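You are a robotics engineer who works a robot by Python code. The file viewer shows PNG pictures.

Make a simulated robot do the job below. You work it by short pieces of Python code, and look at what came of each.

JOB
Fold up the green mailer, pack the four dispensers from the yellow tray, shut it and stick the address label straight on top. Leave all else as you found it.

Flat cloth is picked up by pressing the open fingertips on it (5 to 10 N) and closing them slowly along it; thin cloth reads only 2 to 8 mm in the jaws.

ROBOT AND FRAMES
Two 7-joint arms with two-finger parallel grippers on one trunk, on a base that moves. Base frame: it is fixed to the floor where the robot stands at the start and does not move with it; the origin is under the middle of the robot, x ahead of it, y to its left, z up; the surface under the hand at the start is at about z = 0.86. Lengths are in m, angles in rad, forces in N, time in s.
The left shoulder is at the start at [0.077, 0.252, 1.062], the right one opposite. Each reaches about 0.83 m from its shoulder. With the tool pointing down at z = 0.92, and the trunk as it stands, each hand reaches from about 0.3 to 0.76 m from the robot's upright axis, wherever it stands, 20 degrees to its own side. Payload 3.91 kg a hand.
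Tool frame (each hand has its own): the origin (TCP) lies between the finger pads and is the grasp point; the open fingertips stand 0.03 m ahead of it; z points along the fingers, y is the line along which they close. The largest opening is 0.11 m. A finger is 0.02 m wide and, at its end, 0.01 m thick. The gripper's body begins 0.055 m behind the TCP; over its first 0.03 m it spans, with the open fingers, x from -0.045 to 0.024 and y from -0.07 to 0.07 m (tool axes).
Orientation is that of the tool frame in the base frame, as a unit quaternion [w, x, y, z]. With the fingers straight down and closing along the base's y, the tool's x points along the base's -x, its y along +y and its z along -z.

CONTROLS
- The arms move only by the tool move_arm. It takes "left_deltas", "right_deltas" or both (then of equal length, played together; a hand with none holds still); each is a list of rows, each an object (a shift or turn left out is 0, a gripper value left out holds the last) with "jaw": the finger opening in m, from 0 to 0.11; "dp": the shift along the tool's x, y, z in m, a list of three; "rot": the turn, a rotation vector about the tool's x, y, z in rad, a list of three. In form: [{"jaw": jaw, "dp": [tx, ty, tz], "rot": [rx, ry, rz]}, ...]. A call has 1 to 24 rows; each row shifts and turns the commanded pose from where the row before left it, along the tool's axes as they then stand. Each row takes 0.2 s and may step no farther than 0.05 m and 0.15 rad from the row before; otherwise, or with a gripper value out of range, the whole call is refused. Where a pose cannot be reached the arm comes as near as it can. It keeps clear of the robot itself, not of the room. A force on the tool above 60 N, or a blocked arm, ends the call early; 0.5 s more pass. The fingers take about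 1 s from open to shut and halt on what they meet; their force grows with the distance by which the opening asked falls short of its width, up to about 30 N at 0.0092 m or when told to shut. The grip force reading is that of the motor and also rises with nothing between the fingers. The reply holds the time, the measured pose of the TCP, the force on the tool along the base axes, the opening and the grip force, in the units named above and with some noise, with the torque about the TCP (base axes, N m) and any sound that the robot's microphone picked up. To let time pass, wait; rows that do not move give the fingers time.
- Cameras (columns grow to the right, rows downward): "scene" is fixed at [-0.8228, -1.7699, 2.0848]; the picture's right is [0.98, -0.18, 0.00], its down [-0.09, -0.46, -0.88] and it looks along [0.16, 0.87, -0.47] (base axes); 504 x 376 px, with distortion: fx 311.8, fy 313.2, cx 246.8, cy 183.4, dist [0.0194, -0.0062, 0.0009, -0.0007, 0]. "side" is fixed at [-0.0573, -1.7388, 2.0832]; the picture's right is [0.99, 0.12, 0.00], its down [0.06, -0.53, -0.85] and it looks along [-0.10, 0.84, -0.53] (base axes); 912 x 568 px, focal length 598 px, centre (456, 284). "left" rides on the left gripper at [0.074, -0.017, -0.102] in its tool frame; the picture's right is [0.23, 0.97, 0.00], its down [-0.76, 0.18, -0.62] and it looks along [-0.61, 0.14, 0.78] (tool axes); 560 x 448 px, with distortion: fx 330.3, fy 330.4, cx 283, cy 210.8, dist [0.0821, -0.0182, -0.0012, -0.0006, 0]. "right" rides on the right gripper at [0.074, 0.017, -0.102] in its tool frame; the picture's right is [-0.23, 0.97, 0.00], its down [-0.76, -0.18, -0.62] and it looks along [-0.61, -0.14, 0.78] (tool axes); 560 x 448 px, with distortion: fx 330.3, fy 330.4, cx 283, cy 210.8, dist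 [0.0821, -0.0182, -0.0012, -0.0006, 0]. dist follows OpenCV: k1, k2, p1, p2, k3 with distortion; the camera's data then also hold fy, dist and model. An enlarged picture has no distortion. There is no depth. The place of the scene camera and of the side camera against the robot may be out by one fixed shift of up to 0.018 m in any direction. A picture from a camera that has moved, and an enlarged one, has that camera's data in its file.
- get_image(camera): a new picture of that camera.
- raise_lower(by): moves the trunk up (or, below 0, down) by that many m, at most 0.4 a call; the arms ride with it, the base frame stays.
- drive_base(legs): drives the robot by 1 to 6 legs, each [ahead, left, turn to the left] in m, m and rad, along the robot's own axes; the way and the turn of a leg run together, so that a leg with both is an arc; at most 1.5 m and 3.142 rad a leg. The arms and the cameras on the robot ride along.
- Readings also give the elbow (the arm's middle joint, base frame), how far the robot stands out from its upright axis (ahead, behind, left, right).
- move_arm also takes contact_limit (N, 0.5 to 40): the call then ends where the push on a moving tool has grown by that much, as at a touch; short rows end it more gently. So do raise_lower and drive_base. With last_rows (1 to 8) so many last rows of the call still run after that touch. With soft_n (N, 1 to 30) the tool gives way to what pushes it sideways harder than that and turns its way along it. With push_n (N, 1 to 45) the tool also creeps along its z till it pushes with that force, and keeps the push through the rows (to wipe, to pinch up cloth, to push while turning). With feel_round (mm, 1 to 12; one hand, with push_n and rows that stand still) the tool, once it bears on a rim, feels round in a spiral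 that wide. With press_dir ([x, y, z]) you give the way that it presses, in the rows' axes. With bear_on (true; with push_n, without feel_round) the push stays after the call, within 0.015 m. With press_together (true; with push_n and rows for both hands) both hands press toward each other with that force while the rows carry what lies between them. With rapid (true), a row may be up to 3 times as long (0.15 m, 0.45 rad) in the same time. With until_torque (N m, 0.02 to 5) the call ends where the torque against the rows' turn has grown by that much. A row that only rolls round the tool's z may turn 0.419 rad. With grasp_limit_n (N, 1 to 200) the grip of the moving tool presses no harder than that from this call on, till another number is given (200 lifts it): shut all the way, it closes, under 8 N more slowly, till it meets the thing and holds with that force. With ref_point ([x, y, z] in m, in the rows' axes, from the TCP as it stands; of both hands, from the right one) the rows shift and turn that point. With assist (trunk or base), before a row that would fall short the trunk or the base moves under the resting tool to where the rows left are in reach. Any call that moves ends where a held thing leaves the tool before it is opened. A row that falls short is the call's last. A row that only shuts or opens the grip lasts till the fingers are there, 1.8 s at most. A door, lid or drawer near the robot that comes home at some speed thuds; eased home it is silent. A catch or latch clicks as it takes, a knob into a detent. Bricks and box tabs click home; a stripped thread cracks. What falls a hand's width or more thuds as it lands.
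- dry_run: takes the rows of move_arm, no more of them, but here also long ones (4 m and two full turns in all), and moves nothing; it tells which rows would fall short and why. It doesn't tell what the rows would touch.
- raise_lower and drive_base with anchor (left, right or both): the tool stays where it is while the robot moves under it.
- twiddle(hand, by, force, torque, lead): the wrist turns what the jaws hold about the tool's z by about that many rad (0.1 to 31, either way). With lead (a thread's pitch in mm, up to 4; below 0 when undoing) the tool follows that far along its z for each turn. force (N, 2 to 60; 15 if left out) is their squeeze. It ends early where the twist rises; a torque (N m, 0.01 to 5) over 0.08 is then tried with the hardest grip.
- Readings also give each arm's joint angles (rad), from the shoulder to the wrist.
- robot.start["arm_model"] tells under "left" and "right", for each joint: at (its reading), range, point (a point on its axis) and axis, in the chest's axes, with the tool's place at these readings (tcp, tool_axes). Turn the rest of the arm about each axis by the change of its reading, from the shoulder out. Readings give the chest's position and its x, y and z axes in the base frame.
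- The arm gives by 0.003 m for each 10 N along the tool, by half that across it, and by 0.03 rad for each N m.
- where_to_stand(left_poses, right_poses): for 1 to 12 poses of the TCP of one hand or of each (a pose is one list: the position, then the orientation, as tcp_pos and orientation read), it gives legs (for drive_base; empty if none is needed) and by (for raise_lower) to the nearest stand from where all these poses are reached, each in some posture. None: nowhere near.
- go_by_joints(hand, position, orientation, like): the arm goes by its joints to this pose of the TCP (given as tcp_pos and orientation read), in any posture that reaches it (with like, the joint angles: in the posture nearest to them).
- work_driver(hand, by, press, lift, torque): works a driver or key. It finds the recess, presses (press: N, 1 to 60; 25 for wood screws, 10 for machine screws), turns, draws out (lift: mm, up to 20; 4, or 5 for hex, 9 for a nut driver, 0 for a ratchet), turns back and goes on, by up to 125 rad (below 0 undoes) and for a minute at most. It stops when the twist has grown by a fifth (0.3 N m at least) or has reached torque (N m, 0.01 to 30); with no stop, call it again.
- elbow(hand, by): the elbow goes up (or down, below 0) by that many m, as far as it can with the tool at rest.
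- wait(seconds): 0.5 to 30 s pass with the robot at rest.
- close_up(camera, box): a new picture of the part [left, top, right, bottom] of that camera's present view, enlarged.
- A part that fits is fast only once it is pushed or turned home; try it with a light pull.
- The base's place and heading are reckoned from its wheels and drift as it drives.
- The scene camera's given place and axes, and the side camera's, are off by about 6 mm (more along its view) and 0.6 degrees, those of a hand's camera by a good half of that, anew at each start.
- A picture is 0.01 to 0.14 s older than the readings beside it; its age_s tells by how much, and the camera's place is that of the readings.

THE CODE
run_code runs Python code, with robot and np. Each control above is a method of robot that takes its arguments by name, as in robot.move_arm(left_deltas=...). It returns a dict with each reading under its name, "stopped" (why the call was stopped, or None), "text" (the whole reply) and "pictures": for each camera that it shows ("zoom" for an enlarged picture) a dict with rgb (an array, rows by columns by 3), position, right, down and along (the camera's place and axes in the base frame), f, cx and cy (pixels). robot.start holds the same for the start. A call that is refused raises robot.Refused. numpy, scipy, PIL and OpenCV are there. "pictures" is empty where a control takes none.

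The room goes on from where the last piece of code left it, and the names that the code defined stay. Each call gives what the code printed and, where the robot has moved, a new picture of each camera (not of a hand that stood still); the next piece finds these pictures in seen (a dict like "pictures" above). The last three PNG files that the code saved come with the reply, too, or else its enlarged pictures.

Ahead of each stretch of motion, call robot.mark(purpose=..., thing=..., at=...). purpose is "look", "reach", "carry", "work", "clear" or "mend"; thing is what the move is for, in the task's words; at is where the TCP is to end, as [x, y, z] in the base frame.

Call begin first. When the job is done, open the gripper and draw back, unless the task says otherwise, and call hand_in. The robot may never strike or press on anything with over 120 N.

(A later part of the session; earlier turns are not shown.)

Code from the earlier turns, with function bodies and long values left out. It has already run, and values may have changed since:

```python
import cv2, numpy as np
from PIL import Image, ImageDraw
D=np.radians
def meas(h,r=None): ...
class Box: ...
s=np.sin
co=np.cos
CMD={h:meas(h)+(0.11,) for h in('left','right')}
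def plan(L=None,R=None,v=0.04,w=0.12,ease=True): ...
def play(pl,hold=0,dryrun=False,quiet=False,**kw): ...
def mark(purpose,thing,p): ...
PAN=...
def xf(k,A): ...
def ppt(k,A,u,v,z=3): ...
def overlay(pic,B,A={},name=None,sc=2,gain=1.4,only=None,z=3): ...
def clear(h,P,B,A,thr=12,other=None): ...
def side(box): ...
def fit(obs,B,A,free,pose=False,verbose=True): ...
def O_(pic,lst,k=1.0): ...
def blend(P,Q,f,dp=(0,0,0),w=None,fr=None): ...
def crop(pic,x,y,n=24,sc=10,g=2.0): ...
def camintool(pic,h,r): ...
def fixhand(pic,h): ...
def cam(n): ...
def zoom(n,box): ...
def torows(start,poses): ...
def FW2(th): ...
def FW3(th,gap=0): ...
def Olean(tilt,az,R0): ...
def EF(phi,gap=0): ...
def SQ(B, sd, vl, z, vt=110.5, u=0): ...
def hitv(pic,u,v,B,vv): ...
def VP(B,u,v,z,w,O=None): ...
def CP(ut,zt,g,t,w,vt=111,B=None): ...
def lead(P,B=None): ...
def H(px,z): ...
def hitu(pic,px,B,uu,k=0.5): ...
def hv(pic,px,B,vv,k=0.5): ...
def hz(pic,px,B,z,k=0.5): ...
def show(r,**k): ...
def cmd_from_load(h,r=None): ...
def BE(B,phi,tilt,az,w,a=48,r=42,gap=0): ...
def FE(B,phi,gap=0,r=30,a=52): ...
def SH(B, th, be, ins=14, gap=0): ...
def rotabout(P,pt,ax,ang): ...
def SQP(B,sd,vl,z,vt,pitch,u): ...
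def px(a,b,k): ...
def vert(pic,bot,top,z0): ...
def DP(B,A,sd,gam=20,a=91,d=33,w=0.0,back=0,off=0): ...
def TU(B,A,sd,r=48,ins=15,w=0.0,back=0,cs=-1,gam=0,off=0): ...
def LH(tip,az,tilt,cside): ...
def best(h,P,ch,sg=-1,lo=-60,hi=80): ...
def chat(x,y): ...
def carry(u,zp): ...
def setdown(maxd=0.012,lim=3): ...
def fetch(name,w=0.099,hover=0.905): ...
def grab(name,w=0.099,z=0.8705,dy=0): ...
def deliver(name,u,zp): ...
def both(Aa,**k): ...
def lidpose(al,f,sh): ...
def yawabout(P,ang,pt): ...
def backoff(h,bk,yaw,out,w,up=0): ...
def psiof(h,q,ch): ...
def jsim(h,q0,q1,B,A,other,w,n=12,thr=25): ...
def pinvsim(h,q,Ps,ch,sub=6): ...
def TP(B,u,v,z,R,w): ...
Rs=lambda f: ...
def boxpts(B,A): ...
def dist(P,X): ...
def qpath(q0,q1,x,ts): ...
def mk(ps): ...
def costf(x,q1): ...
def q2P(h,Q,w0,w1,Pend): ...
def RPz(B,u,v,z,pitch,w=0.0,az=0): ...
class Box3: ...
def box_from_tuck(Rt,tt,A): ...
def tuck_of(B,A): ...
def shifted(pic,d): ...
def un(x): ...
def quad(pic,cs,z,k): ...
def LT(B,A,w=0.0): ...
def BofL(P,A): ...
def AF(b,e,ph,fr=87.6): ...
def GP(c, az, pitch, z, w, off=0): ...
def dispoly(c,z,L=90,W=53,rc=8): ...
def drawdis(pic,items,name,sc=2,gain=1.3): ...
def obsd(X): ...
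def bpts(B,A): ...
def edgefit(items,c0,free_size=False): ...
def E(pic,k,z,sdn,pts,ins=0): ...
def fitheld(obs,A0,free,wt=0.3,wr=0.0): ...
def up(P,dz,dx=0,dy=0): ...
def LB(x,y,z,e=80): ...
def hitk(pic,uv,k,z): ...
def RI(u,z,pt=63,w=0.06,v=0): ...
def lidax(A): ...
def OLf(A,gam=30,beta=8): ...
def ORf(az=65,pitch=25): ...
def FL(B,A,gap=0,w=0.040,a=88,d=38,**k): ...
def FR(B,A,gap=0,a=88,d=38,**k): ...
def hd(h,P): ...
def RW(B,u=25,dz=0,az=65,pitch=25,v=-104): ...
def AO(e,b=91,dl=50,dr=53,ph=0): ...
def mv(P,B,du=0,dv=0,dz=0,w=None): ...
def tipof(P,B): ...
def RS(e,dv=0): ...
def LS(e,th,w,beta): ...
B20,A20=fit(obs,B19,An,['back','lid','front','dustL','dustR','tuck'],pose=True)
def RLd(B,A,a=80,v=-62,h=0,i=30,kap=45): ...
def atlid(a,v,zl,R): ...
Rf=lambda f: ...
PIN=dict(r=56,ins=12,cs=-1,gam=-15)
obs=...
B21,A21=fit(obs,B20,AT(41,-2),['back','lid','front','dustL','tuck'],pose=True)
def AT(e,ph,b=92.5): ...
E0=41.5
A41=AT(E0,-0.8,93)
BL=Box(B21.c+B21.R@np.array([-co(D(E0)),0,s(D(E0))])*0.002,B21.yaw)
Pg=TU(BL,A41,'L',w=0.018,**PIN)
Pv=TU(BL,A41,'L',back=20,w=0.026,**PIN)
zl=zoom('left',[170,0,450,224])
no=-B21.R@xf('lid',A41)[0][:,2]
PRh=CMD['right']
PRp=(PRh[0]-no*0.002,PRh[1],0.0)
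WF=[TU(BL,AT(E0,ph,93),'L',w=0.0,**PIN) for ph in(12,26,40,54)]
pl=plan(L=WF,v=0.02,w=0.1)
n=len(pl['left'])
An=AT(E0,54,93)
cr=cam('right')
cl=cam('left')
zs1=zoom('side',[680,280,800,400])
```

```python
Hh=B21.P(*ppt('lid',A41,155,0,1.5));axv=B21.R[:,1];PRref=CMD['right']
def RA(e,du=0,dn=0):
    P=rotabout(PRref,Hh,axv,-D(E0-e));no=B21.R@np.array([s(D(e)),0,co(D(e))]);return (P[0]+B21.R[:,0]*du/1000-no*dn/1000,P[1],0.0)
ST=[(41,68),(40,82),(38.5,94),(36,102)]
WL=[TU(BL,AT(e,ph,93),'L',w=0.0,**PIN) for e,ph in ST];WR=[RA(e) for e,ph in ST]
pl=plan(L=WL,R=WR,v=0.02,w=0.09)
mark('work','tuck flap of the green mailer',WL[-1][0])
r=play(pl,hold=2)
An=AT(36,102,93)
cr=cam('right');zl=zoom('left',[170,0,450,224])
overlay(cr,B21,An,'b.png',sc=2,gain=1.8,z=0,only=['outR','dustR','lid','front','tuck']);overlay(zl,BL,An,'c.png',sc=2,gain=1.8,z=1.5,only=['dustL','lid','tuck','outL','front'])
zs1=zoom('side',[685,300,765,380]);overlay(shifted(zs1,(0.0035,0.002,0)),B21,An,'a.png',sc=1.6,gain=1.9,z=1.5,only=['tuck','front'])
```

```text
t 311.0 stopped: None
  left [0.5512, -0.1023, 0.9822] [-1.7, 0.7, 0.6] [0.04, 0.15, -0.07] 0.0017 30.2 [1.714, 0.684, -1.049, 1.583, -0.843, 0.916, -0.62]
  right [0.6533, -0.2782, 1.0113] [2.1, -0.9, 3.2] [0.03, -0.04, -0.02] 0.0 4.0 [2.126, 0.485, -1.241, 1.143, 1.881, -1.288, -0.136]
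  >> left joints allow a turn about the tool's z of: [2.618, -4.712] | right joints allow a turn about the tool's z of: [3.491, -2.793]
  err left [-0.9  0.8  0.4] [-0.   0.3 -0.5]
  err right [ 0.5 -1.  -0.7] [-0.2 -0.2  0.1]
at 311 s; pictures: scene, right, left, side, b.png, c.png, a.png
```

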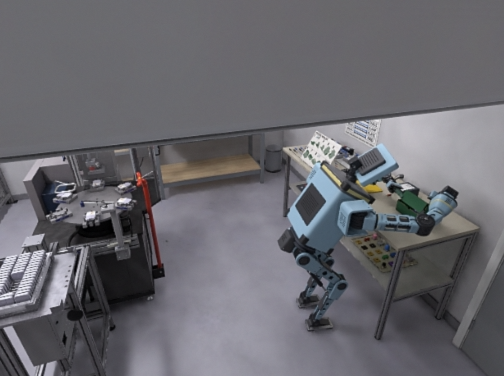

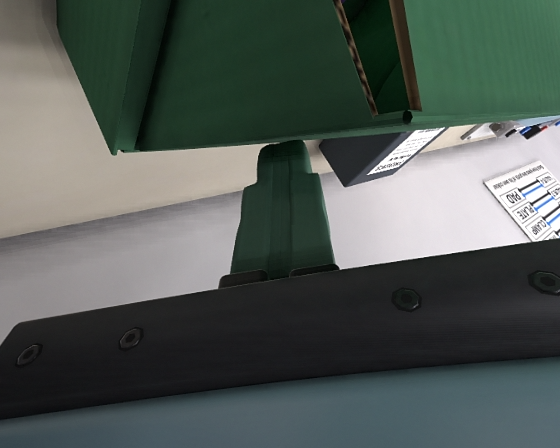

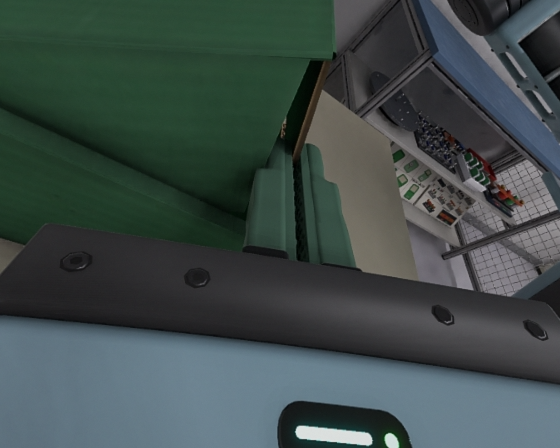

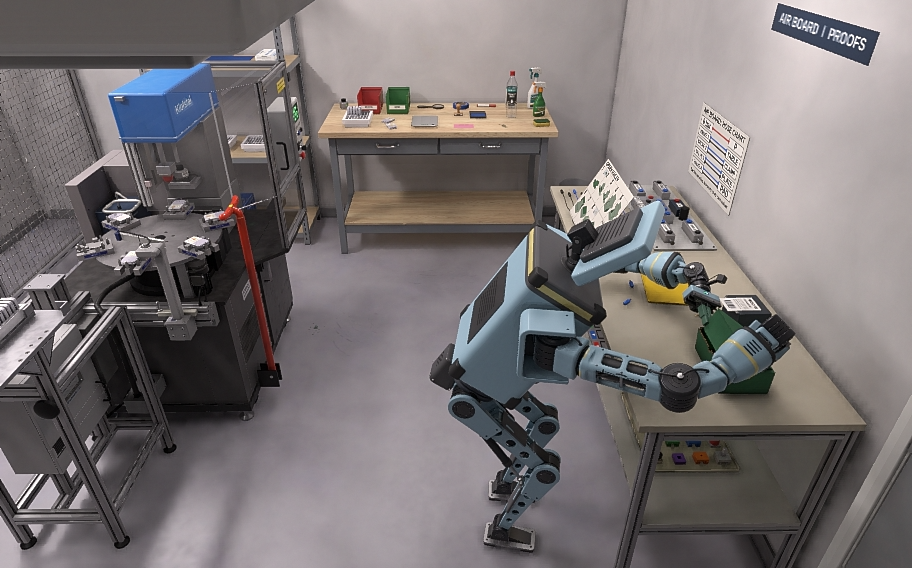

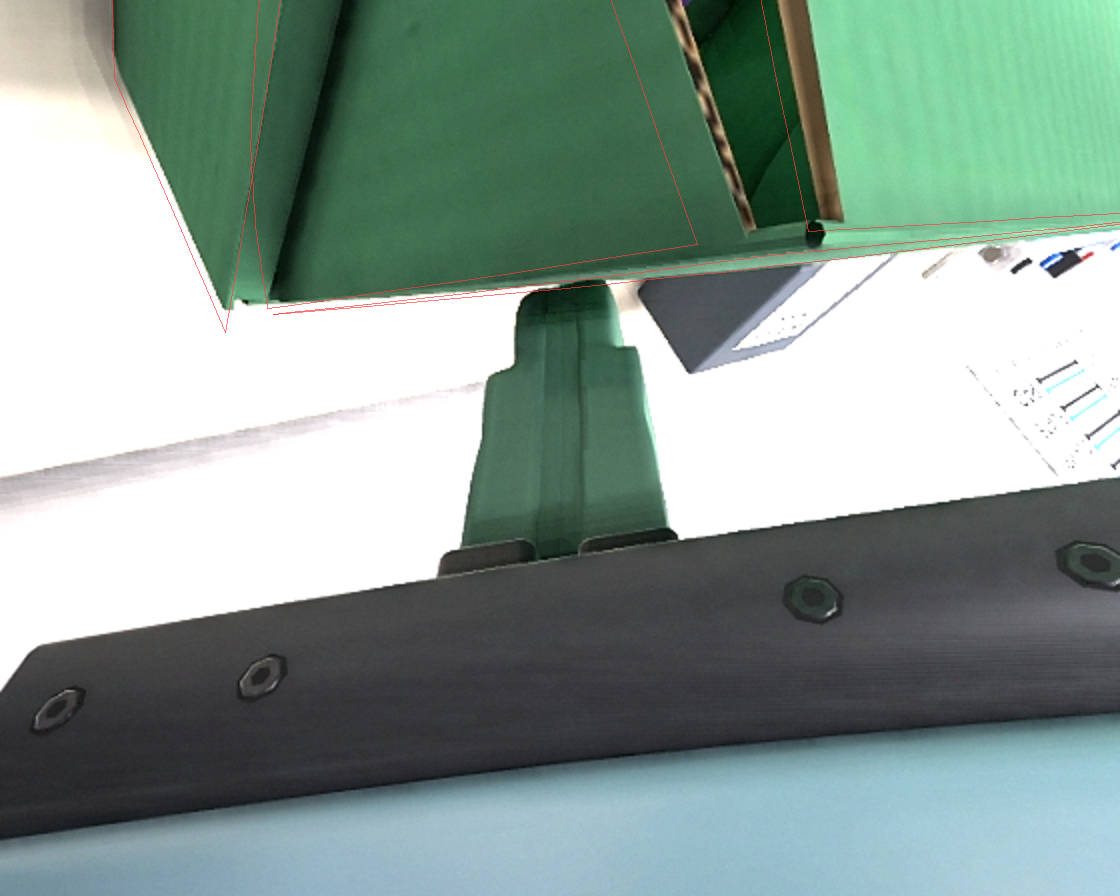

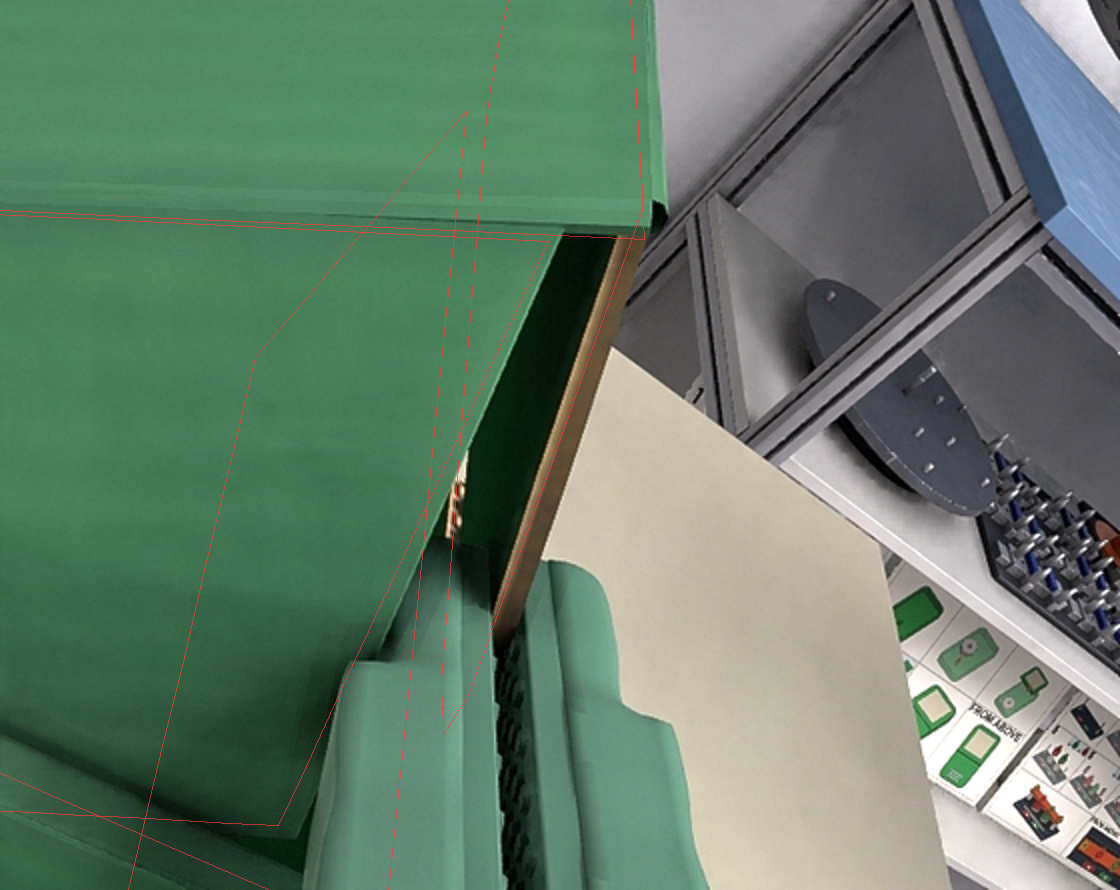

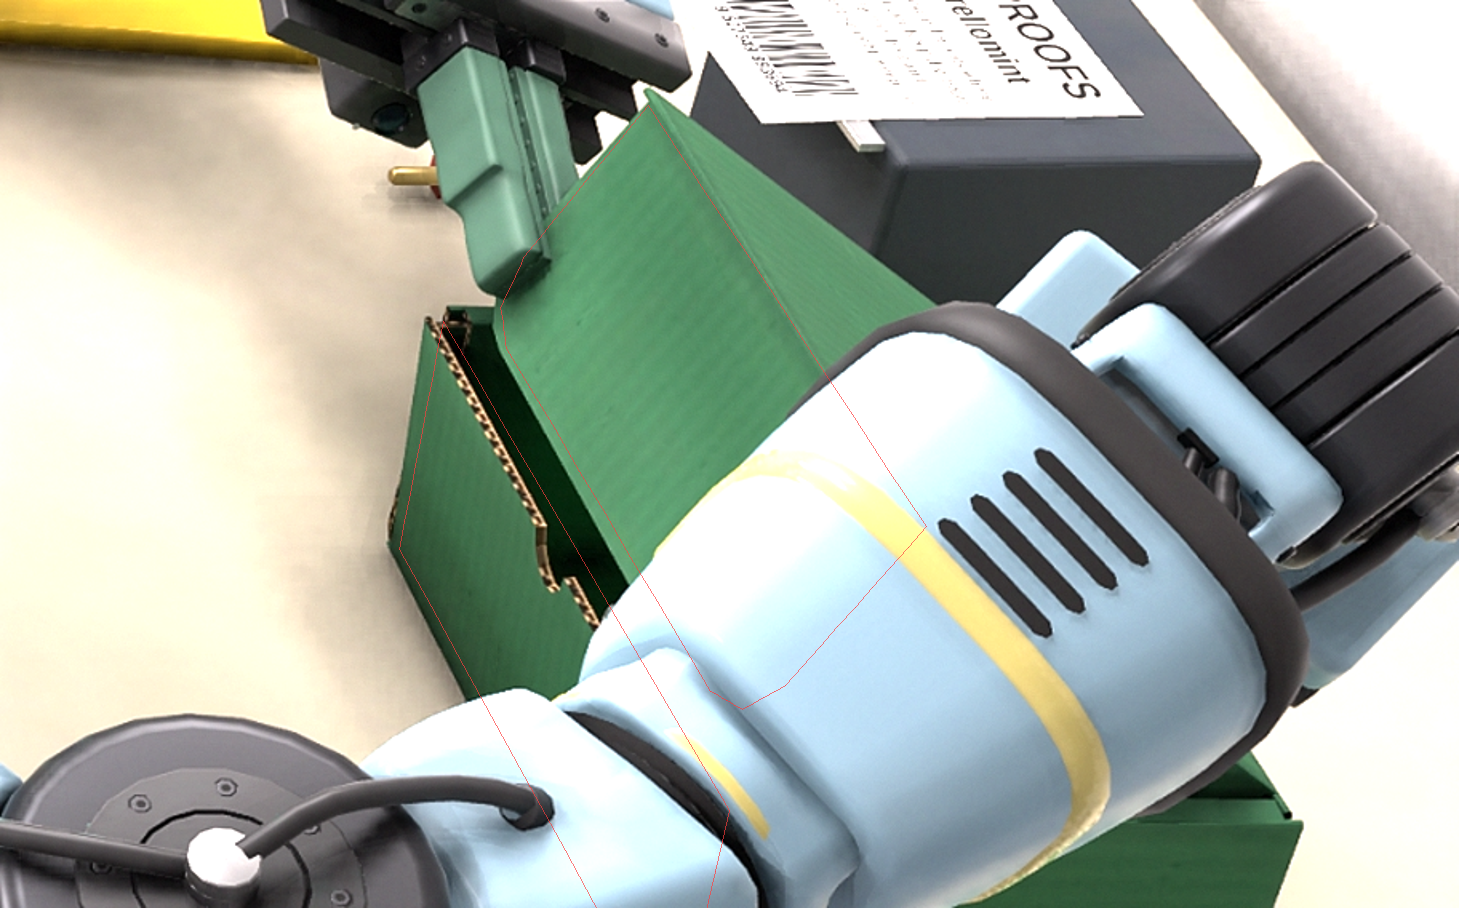

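```python
pL=cam('left');pR=cam('right')
A=AT(36,102,93)
overlay(pL,B21,A,'oL.png',sc=2,only=['tuck','front','lid'])
overlay(pR,B21,A,'oR.png',sc=2,only=['tuck','front','lid'])
ps=side([660,250,840,400]); Image.fromarray(ps['rgb']).save('s.png')
print(list(PAN.keys()))
for k in PAN: print(k,PAN[k])
```

```text
['base', 'front', 'back', 'lid', 'tuck', 'dustL', 'earFL', 'earBL', 'outL', 'stripL', 'inL', 'dustR', 'earFR', 'earBR', 'outR', 'stripR', 'inR']
base [(-73, -107), (73, -107), (73, 107), (-73, 107)]
front [(-73, -105), (-73, 105), (-154.5, 105), (-154.5, -105)]
back [(73, -105), (154.5, -105), (154.5, 105), (73, 105)]
lid [(155, -97.5), (294, -97.5), (294, 97.5), (155, 97.5)]
tuck [(294, -93), (350, -93), (364, -87), (369, -74), (369, 74), (364, 87), (350, 93), (294, 93)]
dustL [(156, 97.5), (160, 116), (168, 132), (187, 151), (215, 170), (261, 170), (287, 98)]
earFL [(-76, 104), (-76, 168), (-79, 172), (-136.5, 172), (-150, 147), (-153, 104)]
earBL [(76, 104), (76, 168), (79, 172), (136.5, 172), (150, 147), (153, 104)]
outL [(-73, 107), (73, 107), (73, 191.5), (-73, 191.5)]
stripL [(-69, 191.5), (69, 191.5), (69, 197.5), (-69, 197.5)]
inL [(-69, 197.5), (69, 197.5), (65.5, 278.5), (50, 278.5), (49, 281.5), (27, 281.5), (26, 278.5), (-26, 278.5), (-27, 281.5), (-49, 281.5), (-50, 278.5), (-65.5, 278.5)]
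dustR [(156, -97.5), (160, -116), (168, -132), (187, -151), (215, -170), (261, -170), (287, -98)]
earFR [(-76, -104), (-76, -168), (-79, -172), (-136.5, -172), (-150, -147), (-153, -104)]
earBR [(76, -104), (76, -168), (79, -172), (136.5, -172), (150, -147), (153, -104)]
outR [(-73, -107), (73, -107), (73, -191.5), (-73, -191.5)]
stripR [(-69, -191.5), (69, -191.5), (69, -197.5), (-69, -197.5)]
inR [(-69, -197.5), (69, -197.5), (65.5, -278.5), (50, -278.5), (49, -281.5), (27, -281.5), (26, -278.5), (-26, -278.5), (-27, -281.5), (-49, -281.5), (-50, -278.5), (-65.5, -278.5)]
at 311 s; pictures: oL.png, oR.png, s.png
```

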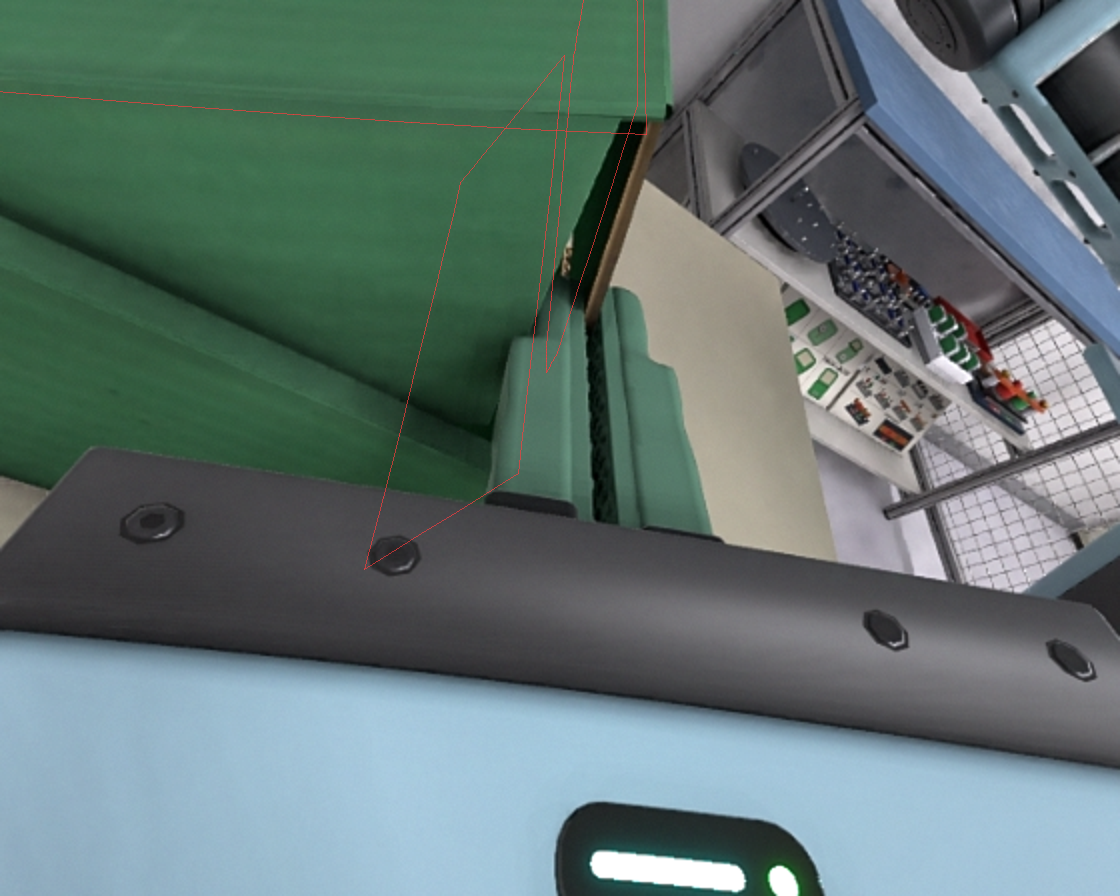

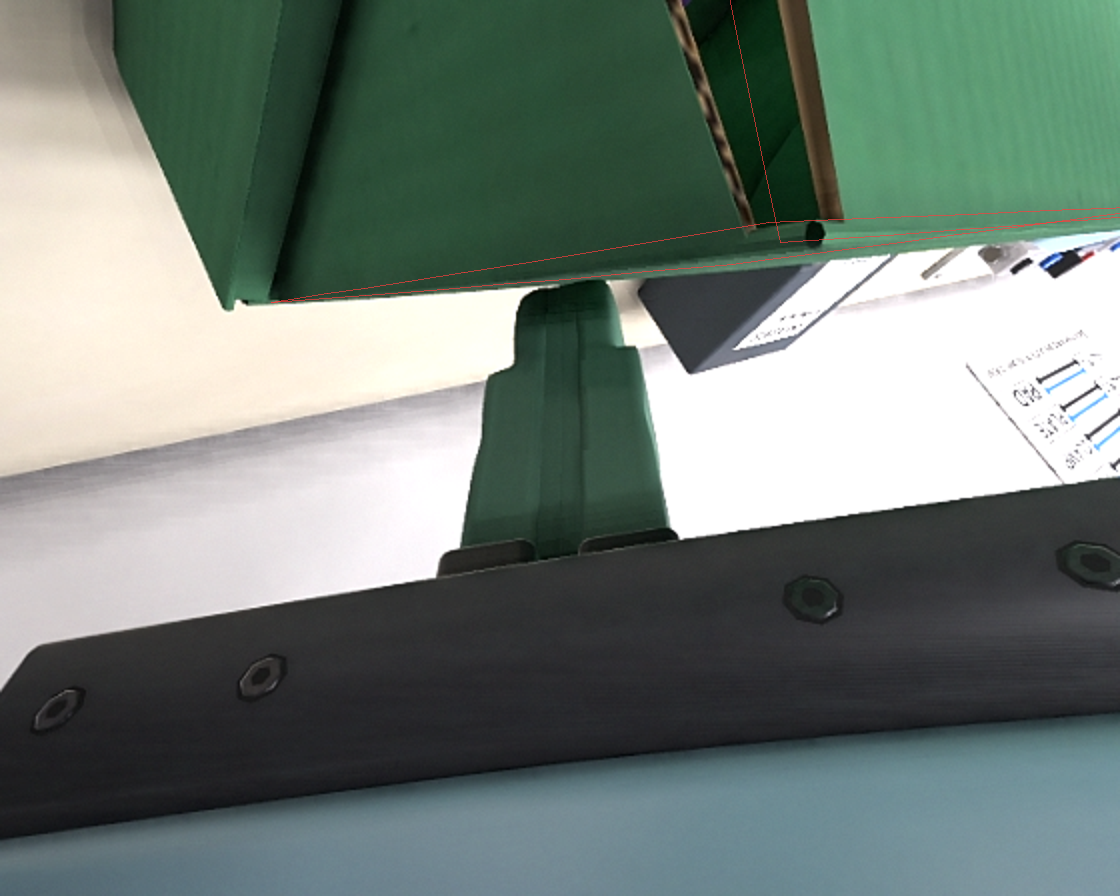

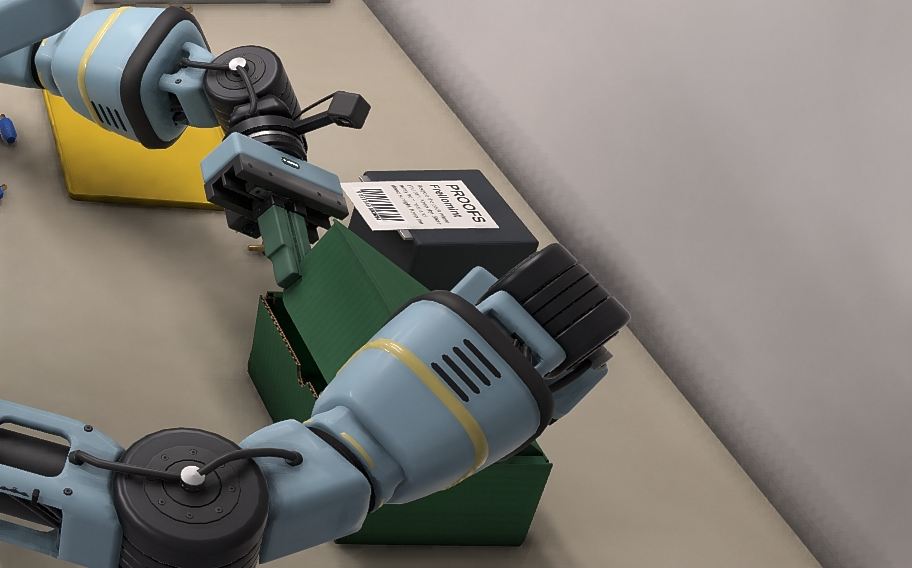

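```python
es=[34,32,30.5]
Ls=[TU(BL,AT(e,102,93),'L',w=0,**PIN) for e in es]; Rs=[RA(e) for e in es]
for e,P,Q in zip(es,Ls,Rs): print(e,clear('left',P,B21,AT(e,102,93),thr=6),'|',clear('right',Q,B21,AT(e,102,93),thr=6), ppt('tuck',AT(e,102,93),369,0,1.5).round(1), ppt('front',AT(e,102,93),-154.5,0,3).round(1))
pl=plan(L=Ls,R=Rs,v=0.004,w=0.03)
print(len(pl['left']),play(pl,dryrun=True))
```

```text
34 f+/tuck 0, f-/tuck -3, f-/dustL -2 | f+/lid -0, f-/lid 0 [-74.6   0.   91.6] [-76.5   0.   82.9]
32 f+/tuck 0, f-/tuck -3, f-/dustL -2 | f+/lid -0, f-/lid 0 [-74.8   0.   86.6] [-76.5   0.   82.9]
30.5 f+/tuck 0, f-/tuck -3, f-/dustL -2, f-/outL 6, f-/stripL 5, f-/inL 5 | f+/lid -0, f-/lid 0 [-74.9   0.   82.8] [-76.5   0.   82.9]
5 every row is in reach
at 311 s; pictures: scene, side
```

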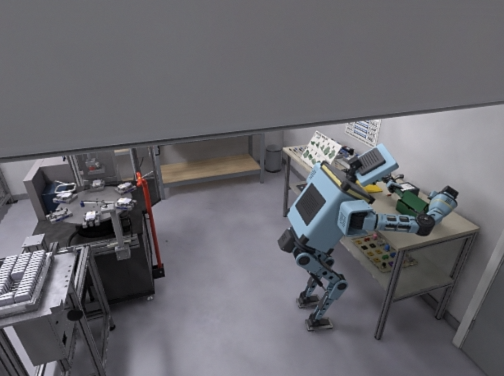

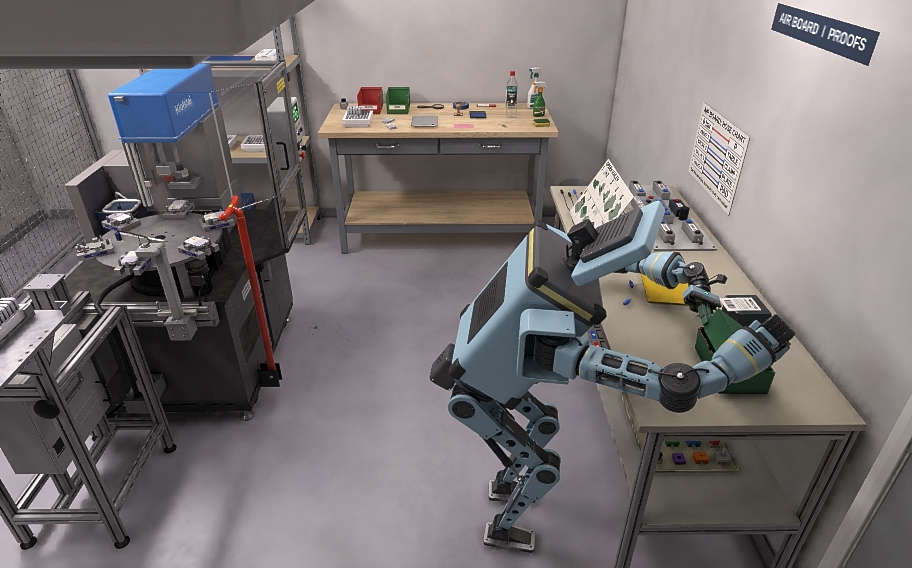

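```python
es=[34,32,30.5,29.3]
Ls=[TU(BL,AT(e,102,93),'L',w=0,**PIN) for e in es]; Rs=[RA(e) for e in es]
pl=plan(L=Ls,R=Rs,v=0.003,w=0.03)
mark('work','mailer lid: tuck flap behind the front wall',Ls[-1][0])
r=play(pl,hold=2,contact_limit=4)
ps=side([685,295,765,375]); Image.fromarray(np.clip(ps['rgb']*1.6,0,255).astype(np.uint8)).save('s.png')
pL=cam('left');pR=cam('right')
A=AT(29.3,102,93)
overlay(pL,B21,A,'oL.png',sc=2,only=['tuck','front','lid'])
overlay(pR,B21,A,'oR.png',sc=2,only=['tuck','front','lid'])
```

```text
t 313.0 stopped: None
  left [0.5475, -0.103, 0.9685] [-2.5, 0.7, -0.4] [-0.09, 0.09, -0.18] 0.0017 30.3 [1.689, 0.709, -1.065, 1.628, -0.876, 0.857, -0.723]
  right [0.6454, -0.2802, 1.0053] [2.0, -1.5, 3.6] [0.05, -0.07, -0.06] 0.0 4.2 [2.101, 0.571, -1.26, 1.311, 1.833, -1.148, -0.119]
  >> left joints allow a turn about the tool's z of: [2.443, -4.887] | right joints allow a turn about the tool's z of: [3.491, -2.793]
  err left [-1.1  0.5  2.3] [-0.2  0.2 -0. ]
  err right [ 0.3 -2.1  0.2] [ 0.1 -0.  -0.2]
at 313 s; pictures: scene, right, left, side, s.png, oL.png, oR.png
```

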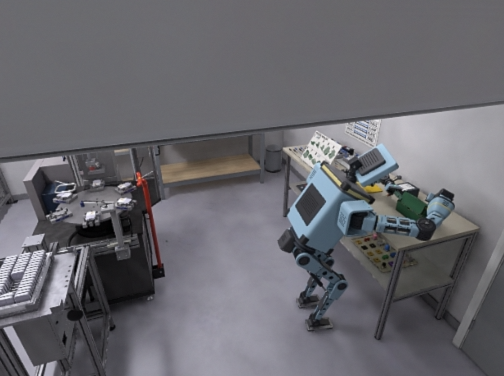

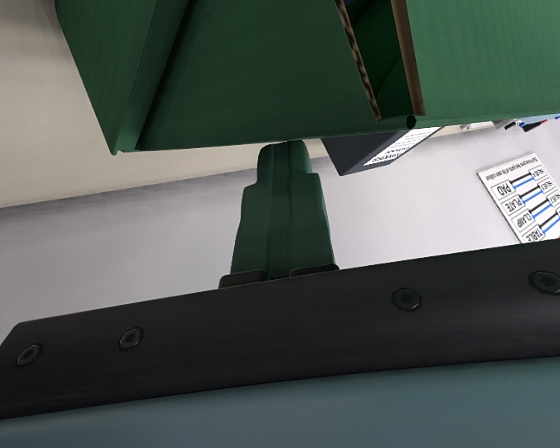

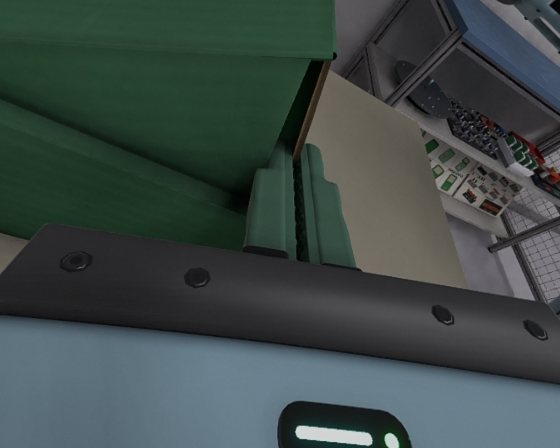

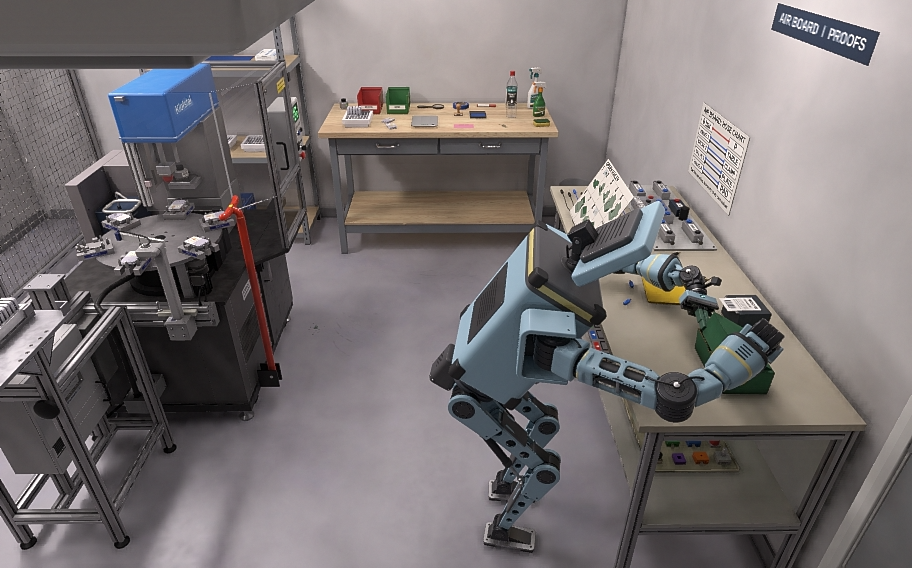

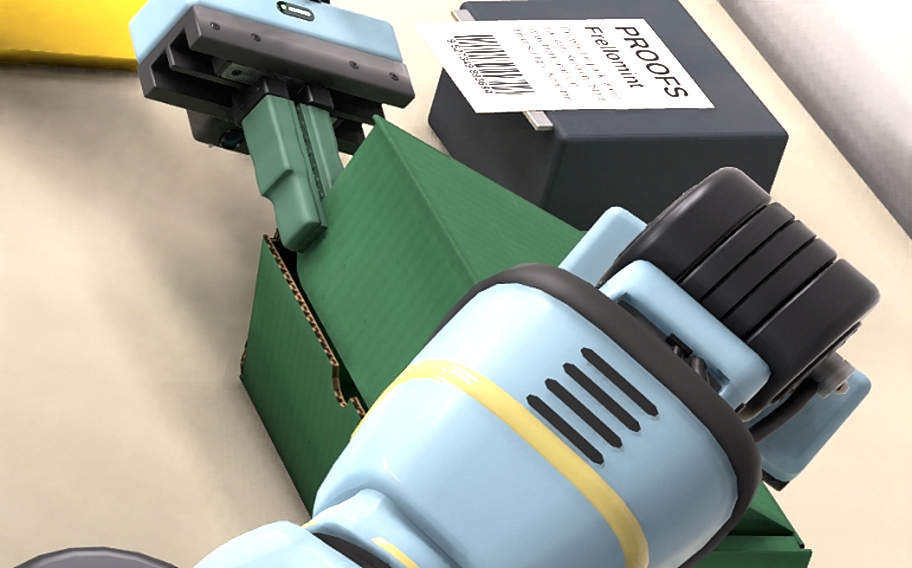

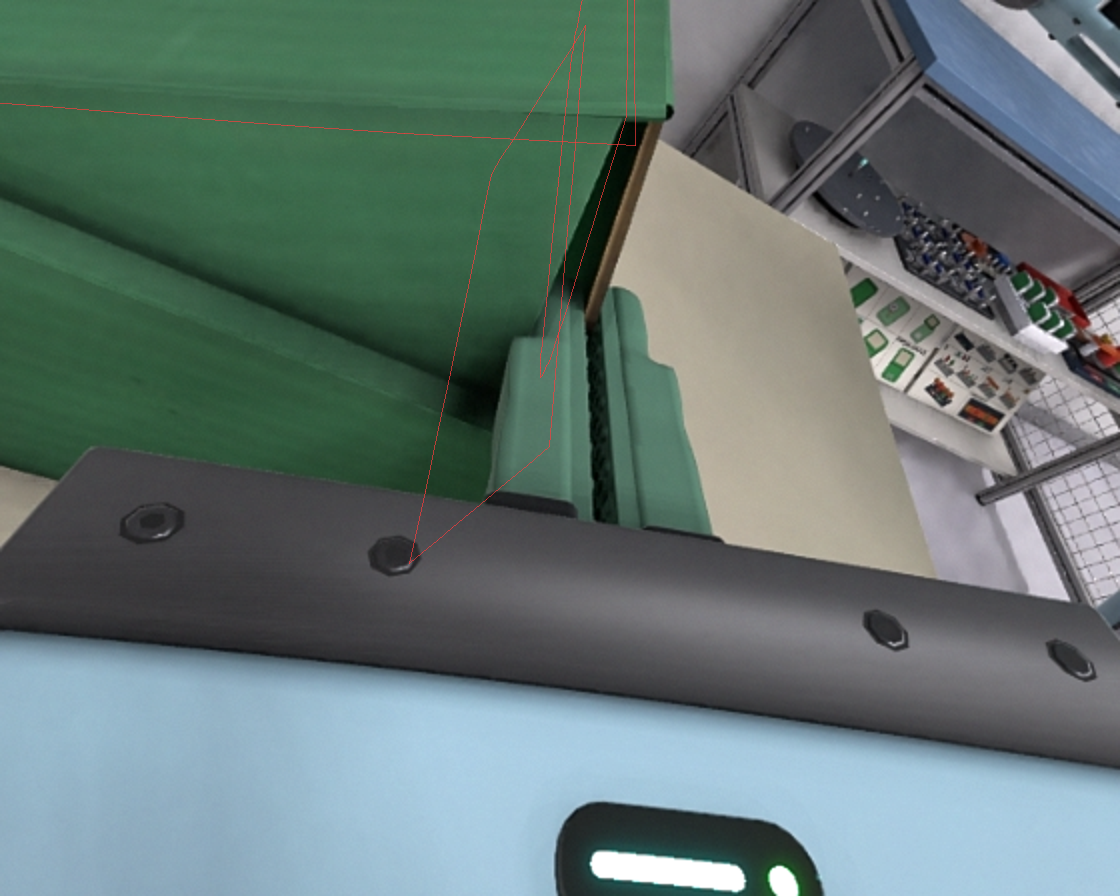

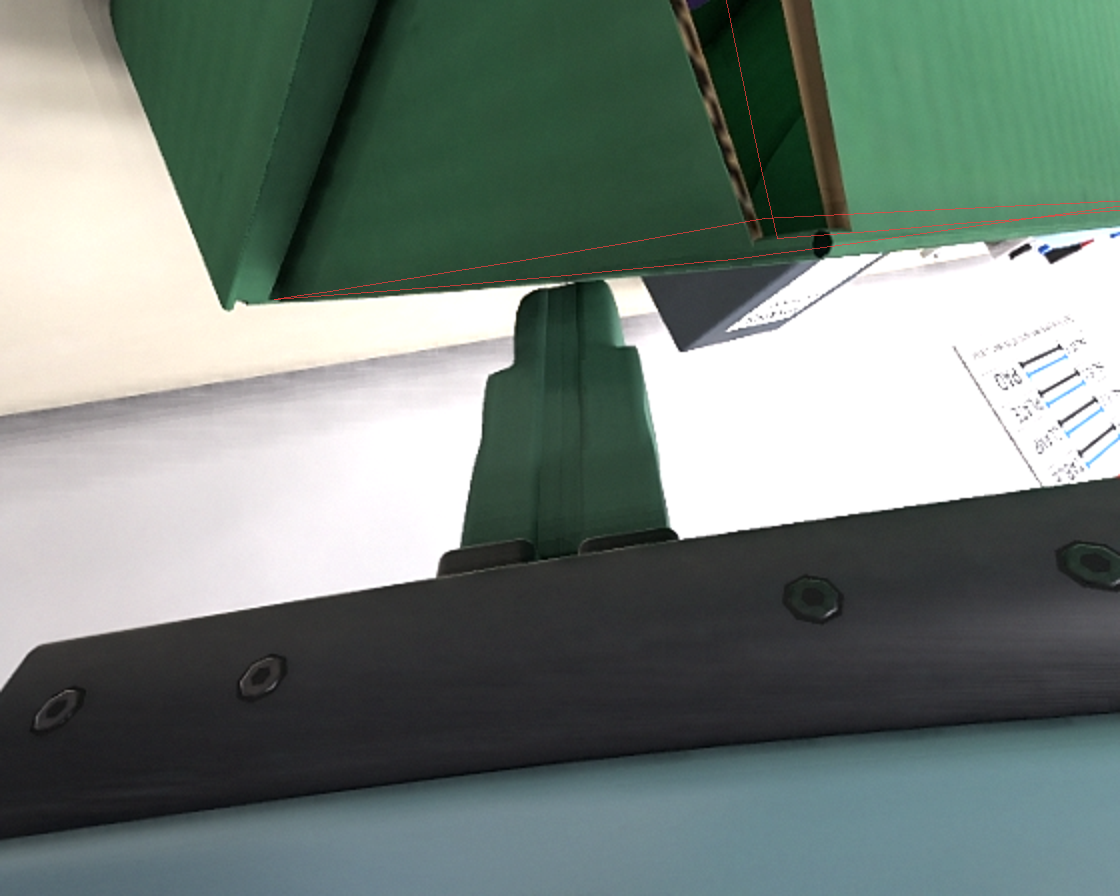

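```python
ps=side([690,320,730,365]); 
im=np.clip((ps['rgb']/255.)**0.7*255*1.4,0,255).astype(np.uint8);Image.fromarray(im).save('s.png');print(im.shape)
for e in (29.3,28,27,26,25):
    A=AT(e,102,93);P=TU(BL,A,'L',w=0,**PIN)
    print(e,clear('left',P,B21,A,thr=6), ppt('tuck',A,369,0,1.5).round(1))
```

```text
(568, 912, 3)
29.3 f+/tuck 0, f-/tuck -3, f-/dustL -2, f-/outL 3, f-/stripL 3, f-/inL 3 [-74.8   0.   79.8]
28 f+/front 4, f-/front 4, f+/tuck 0, f-/tuck -3, f-/dustL -2, f-/earFL 5, f+/outL 5, f-/outL 1, f+/stripL 5, f-/stripL 0, f+/inL 5, f-/inL 1 [-74.7   0.   76.5]
27 f+/front 1, f-/front 3, f+/tuck 0, f-/tuck -3, f-/dustL -2, f-/earFL 2, f+/outL 2, f-/outL -1, f+/stripL 3, f-/stripL -1, f+/inL 3, f-/inL -1 [-74.6   0.   74. ]
26 f+/front -1, f-/front 3, f+/tuck 0, f-/tuck -3, f-/dustL -2, f+/earFL 4, f-/earFL 0, f+/outL 0, f-/outL -3, f+/stripL 2, f-/stripL -3, f+/inL 2, f-/inL -3 [-74.4   0.   71.5]
25 f+/front -3, f-/front 3, f+/tuck 0, f-/tuck -3, f-/dustL -2, f+/earFL 1, f-/earFL -2, f+/outL -2, f-/outL -5, f+/stripL 1, f-/stripL -5, f+/inL 1, f-/inL -3 [-74.1   0.   69.1]
at 313 s; pictures: s.png
```

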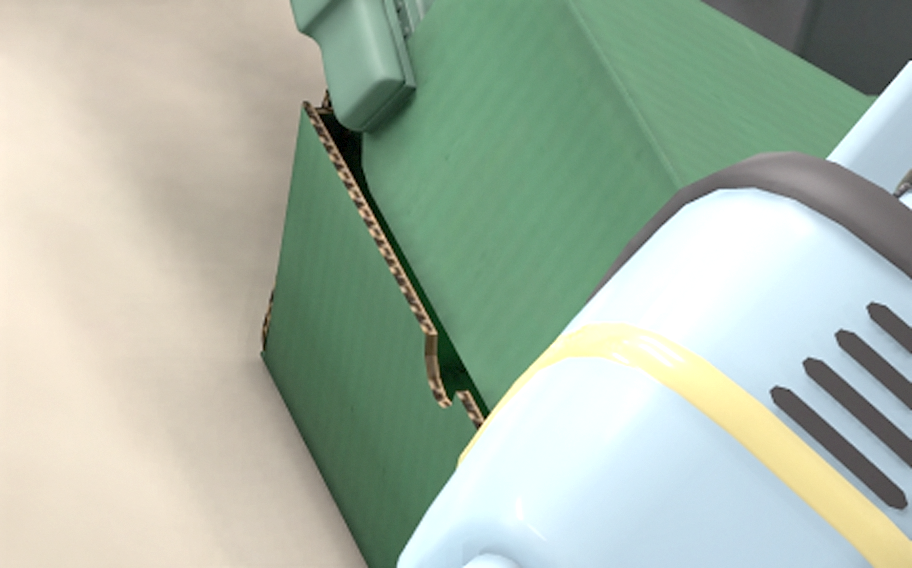

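```python
es=[28,27,26.2]
Ls=[TU(BL,AT(e,102,93),'L',w=0,**PIN) for e in es]; Rs=[RA(e) for e in es]
pl=plan(L=Ls,R=Rs,v=0.002,w=0.02)
mark('work','mailer lid: tuck flap behind the front wall',Ls[-1][0])
r=play(pl,hold=2,contact_limit=3)
ps=side([690,315,740,365]); 
im=np.clip((ps['rgb']/255.)**0.7*255*1.4,0,255).astype(np.uint8);Image.fromarray(im).save('s.png')
```

```text
t 314.6 stopped: None
  left [0.5475, -0.1019, 0.9585] [0.0, 0.3, -0.6] [-0.13, 0.12, -0.12] 0.0017 29.8 [1.67, 0.712, -1.059, 1.642, -0.897, 0.84, -0.768]
  right [0.6423, -0.2796, 1.0035] [1.0, 0.8, 2.5] [0.08, -0.06, 0.0] 0.0 3.9 [2.08, 0.6, -1.257, 1.372, 1.799, -1.094, -0.117]
  >> left joints allow a turn about the tool's z of: [2.443, -4.887] | right joints allow a turn about the tool's z of: [3.665, -2.793]
  err left [-0.1  1.7 -0.3] [-0.2  0.2  0. ]
  err right [ 0.4 -1.1  1.9] [ 0.3 -0.2 -0.1]
at 315 s; pictures: scene, right, left, side, s.png
```

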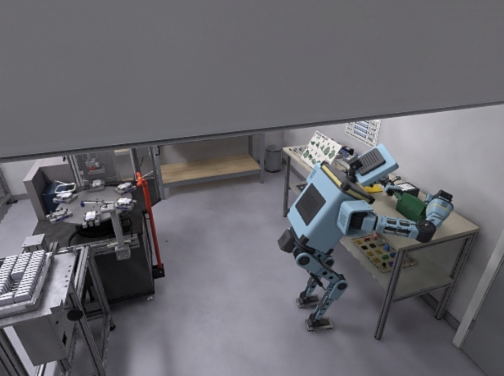

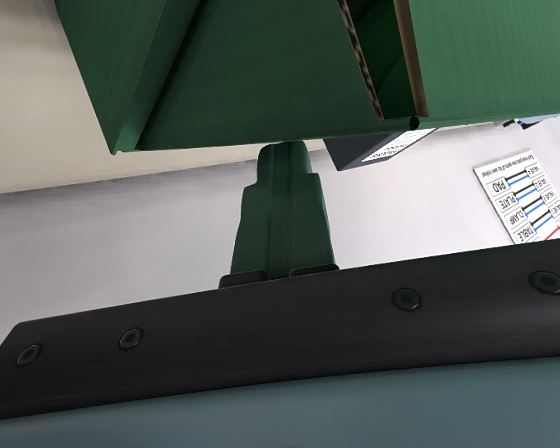

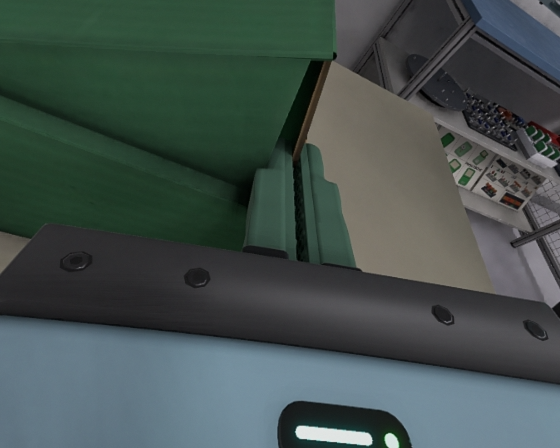

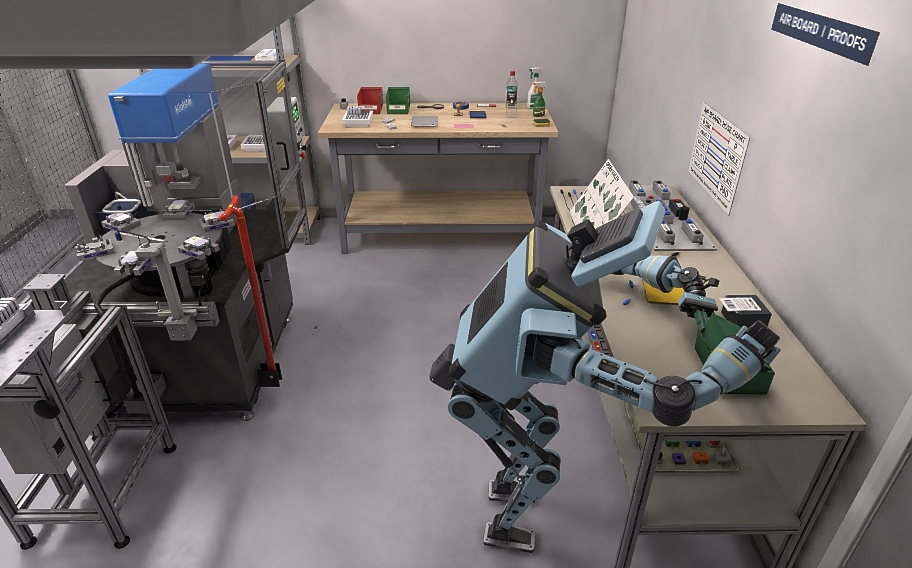

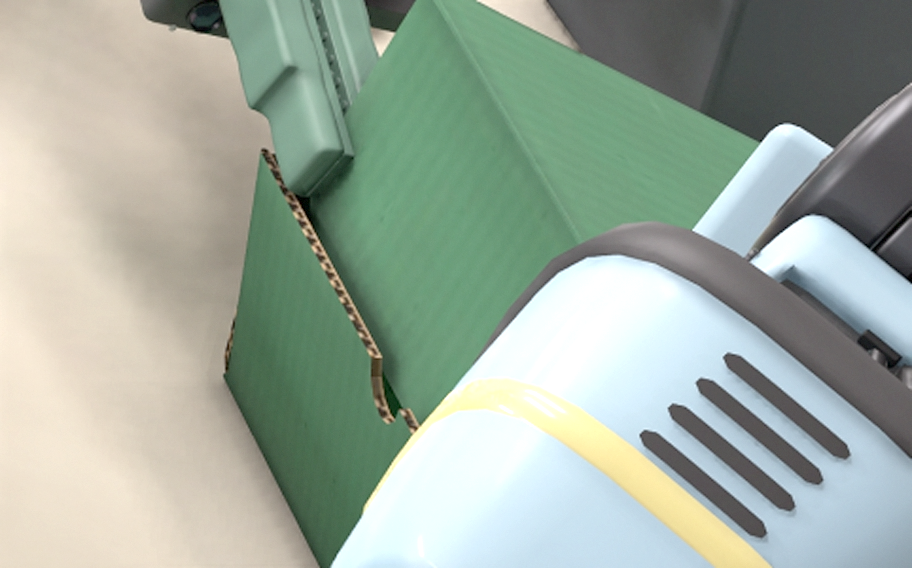

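```python
p,R,w=CMD['left']
L1=(p+R[:,1]*0.0025+R[:,0]*0.002,R,0.009)
R1=RA(25.5,dn=1.0)
mark('clear','mailer tuck flap',L1[0]-R[:,2]*0.03)
r=play({'left':[blend(CMD['left'],L1,0.6)[:2]+(0.0,),L1,L1,L1],'right':[R1]*4})
if not r['stopped'] and np.linalg.norm(r['left_force'])<4:
    L2=(L1[0]-R[:,2]*0.012+R[:,0]*0.001,R,0.009);L3=(L1[0]-R[:,2]*0.03+R[:,0]*0.006,R,0.009)
    r=play(plan(L=[L2,L3],v=0.012),contact_limit=3)
ps=side([690,315,740,365]); 
im=np.clip((ps['rgb']/255.)**0.7*255*1.4,0,255).astype(np.uint8);Image.fromarray(im).save('s.png')
```

```text
t 315.5 stopped: None
  left [0.5455, -0.1041, 0.9619] [0.7, 0.1, 0.3] [0.01, -0.03, 0.02] 0.0099 0.3 [1.674, 0.714, -1.061, 1.649, -0.901, 0.836, -0.761]
  right [0.6406, -0.2799, 1.0027] [1.2, 0.4, 4.6] [0.09, -0.02, -0.02] 0.0 3.9 [2.077, 0.607, -1.255, 1.389, 1.791, -1.08, -0.113]
  >> left joints allow a turn about the tool's z of: [2.443, -4.887] | right joints allow a turn about the tool's z of: [3.142, -2.793]
  err left [-0.2  0.3  0.6] [-0.2  0.2 -0.1]
  err right [-0.2 -1.2  2.8] [ 0.2 -0.1 -0.2]
Traceback (most recent call last):
  File "code202", line 7, in <module>
    if not r['stopped'] and np.linalg.norm(r['left_force'])<4:
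                                           ~^^^^^^^^^^^^^^
KeyError: 'left_force'
at 316 s; pictures: scene, left, side
```

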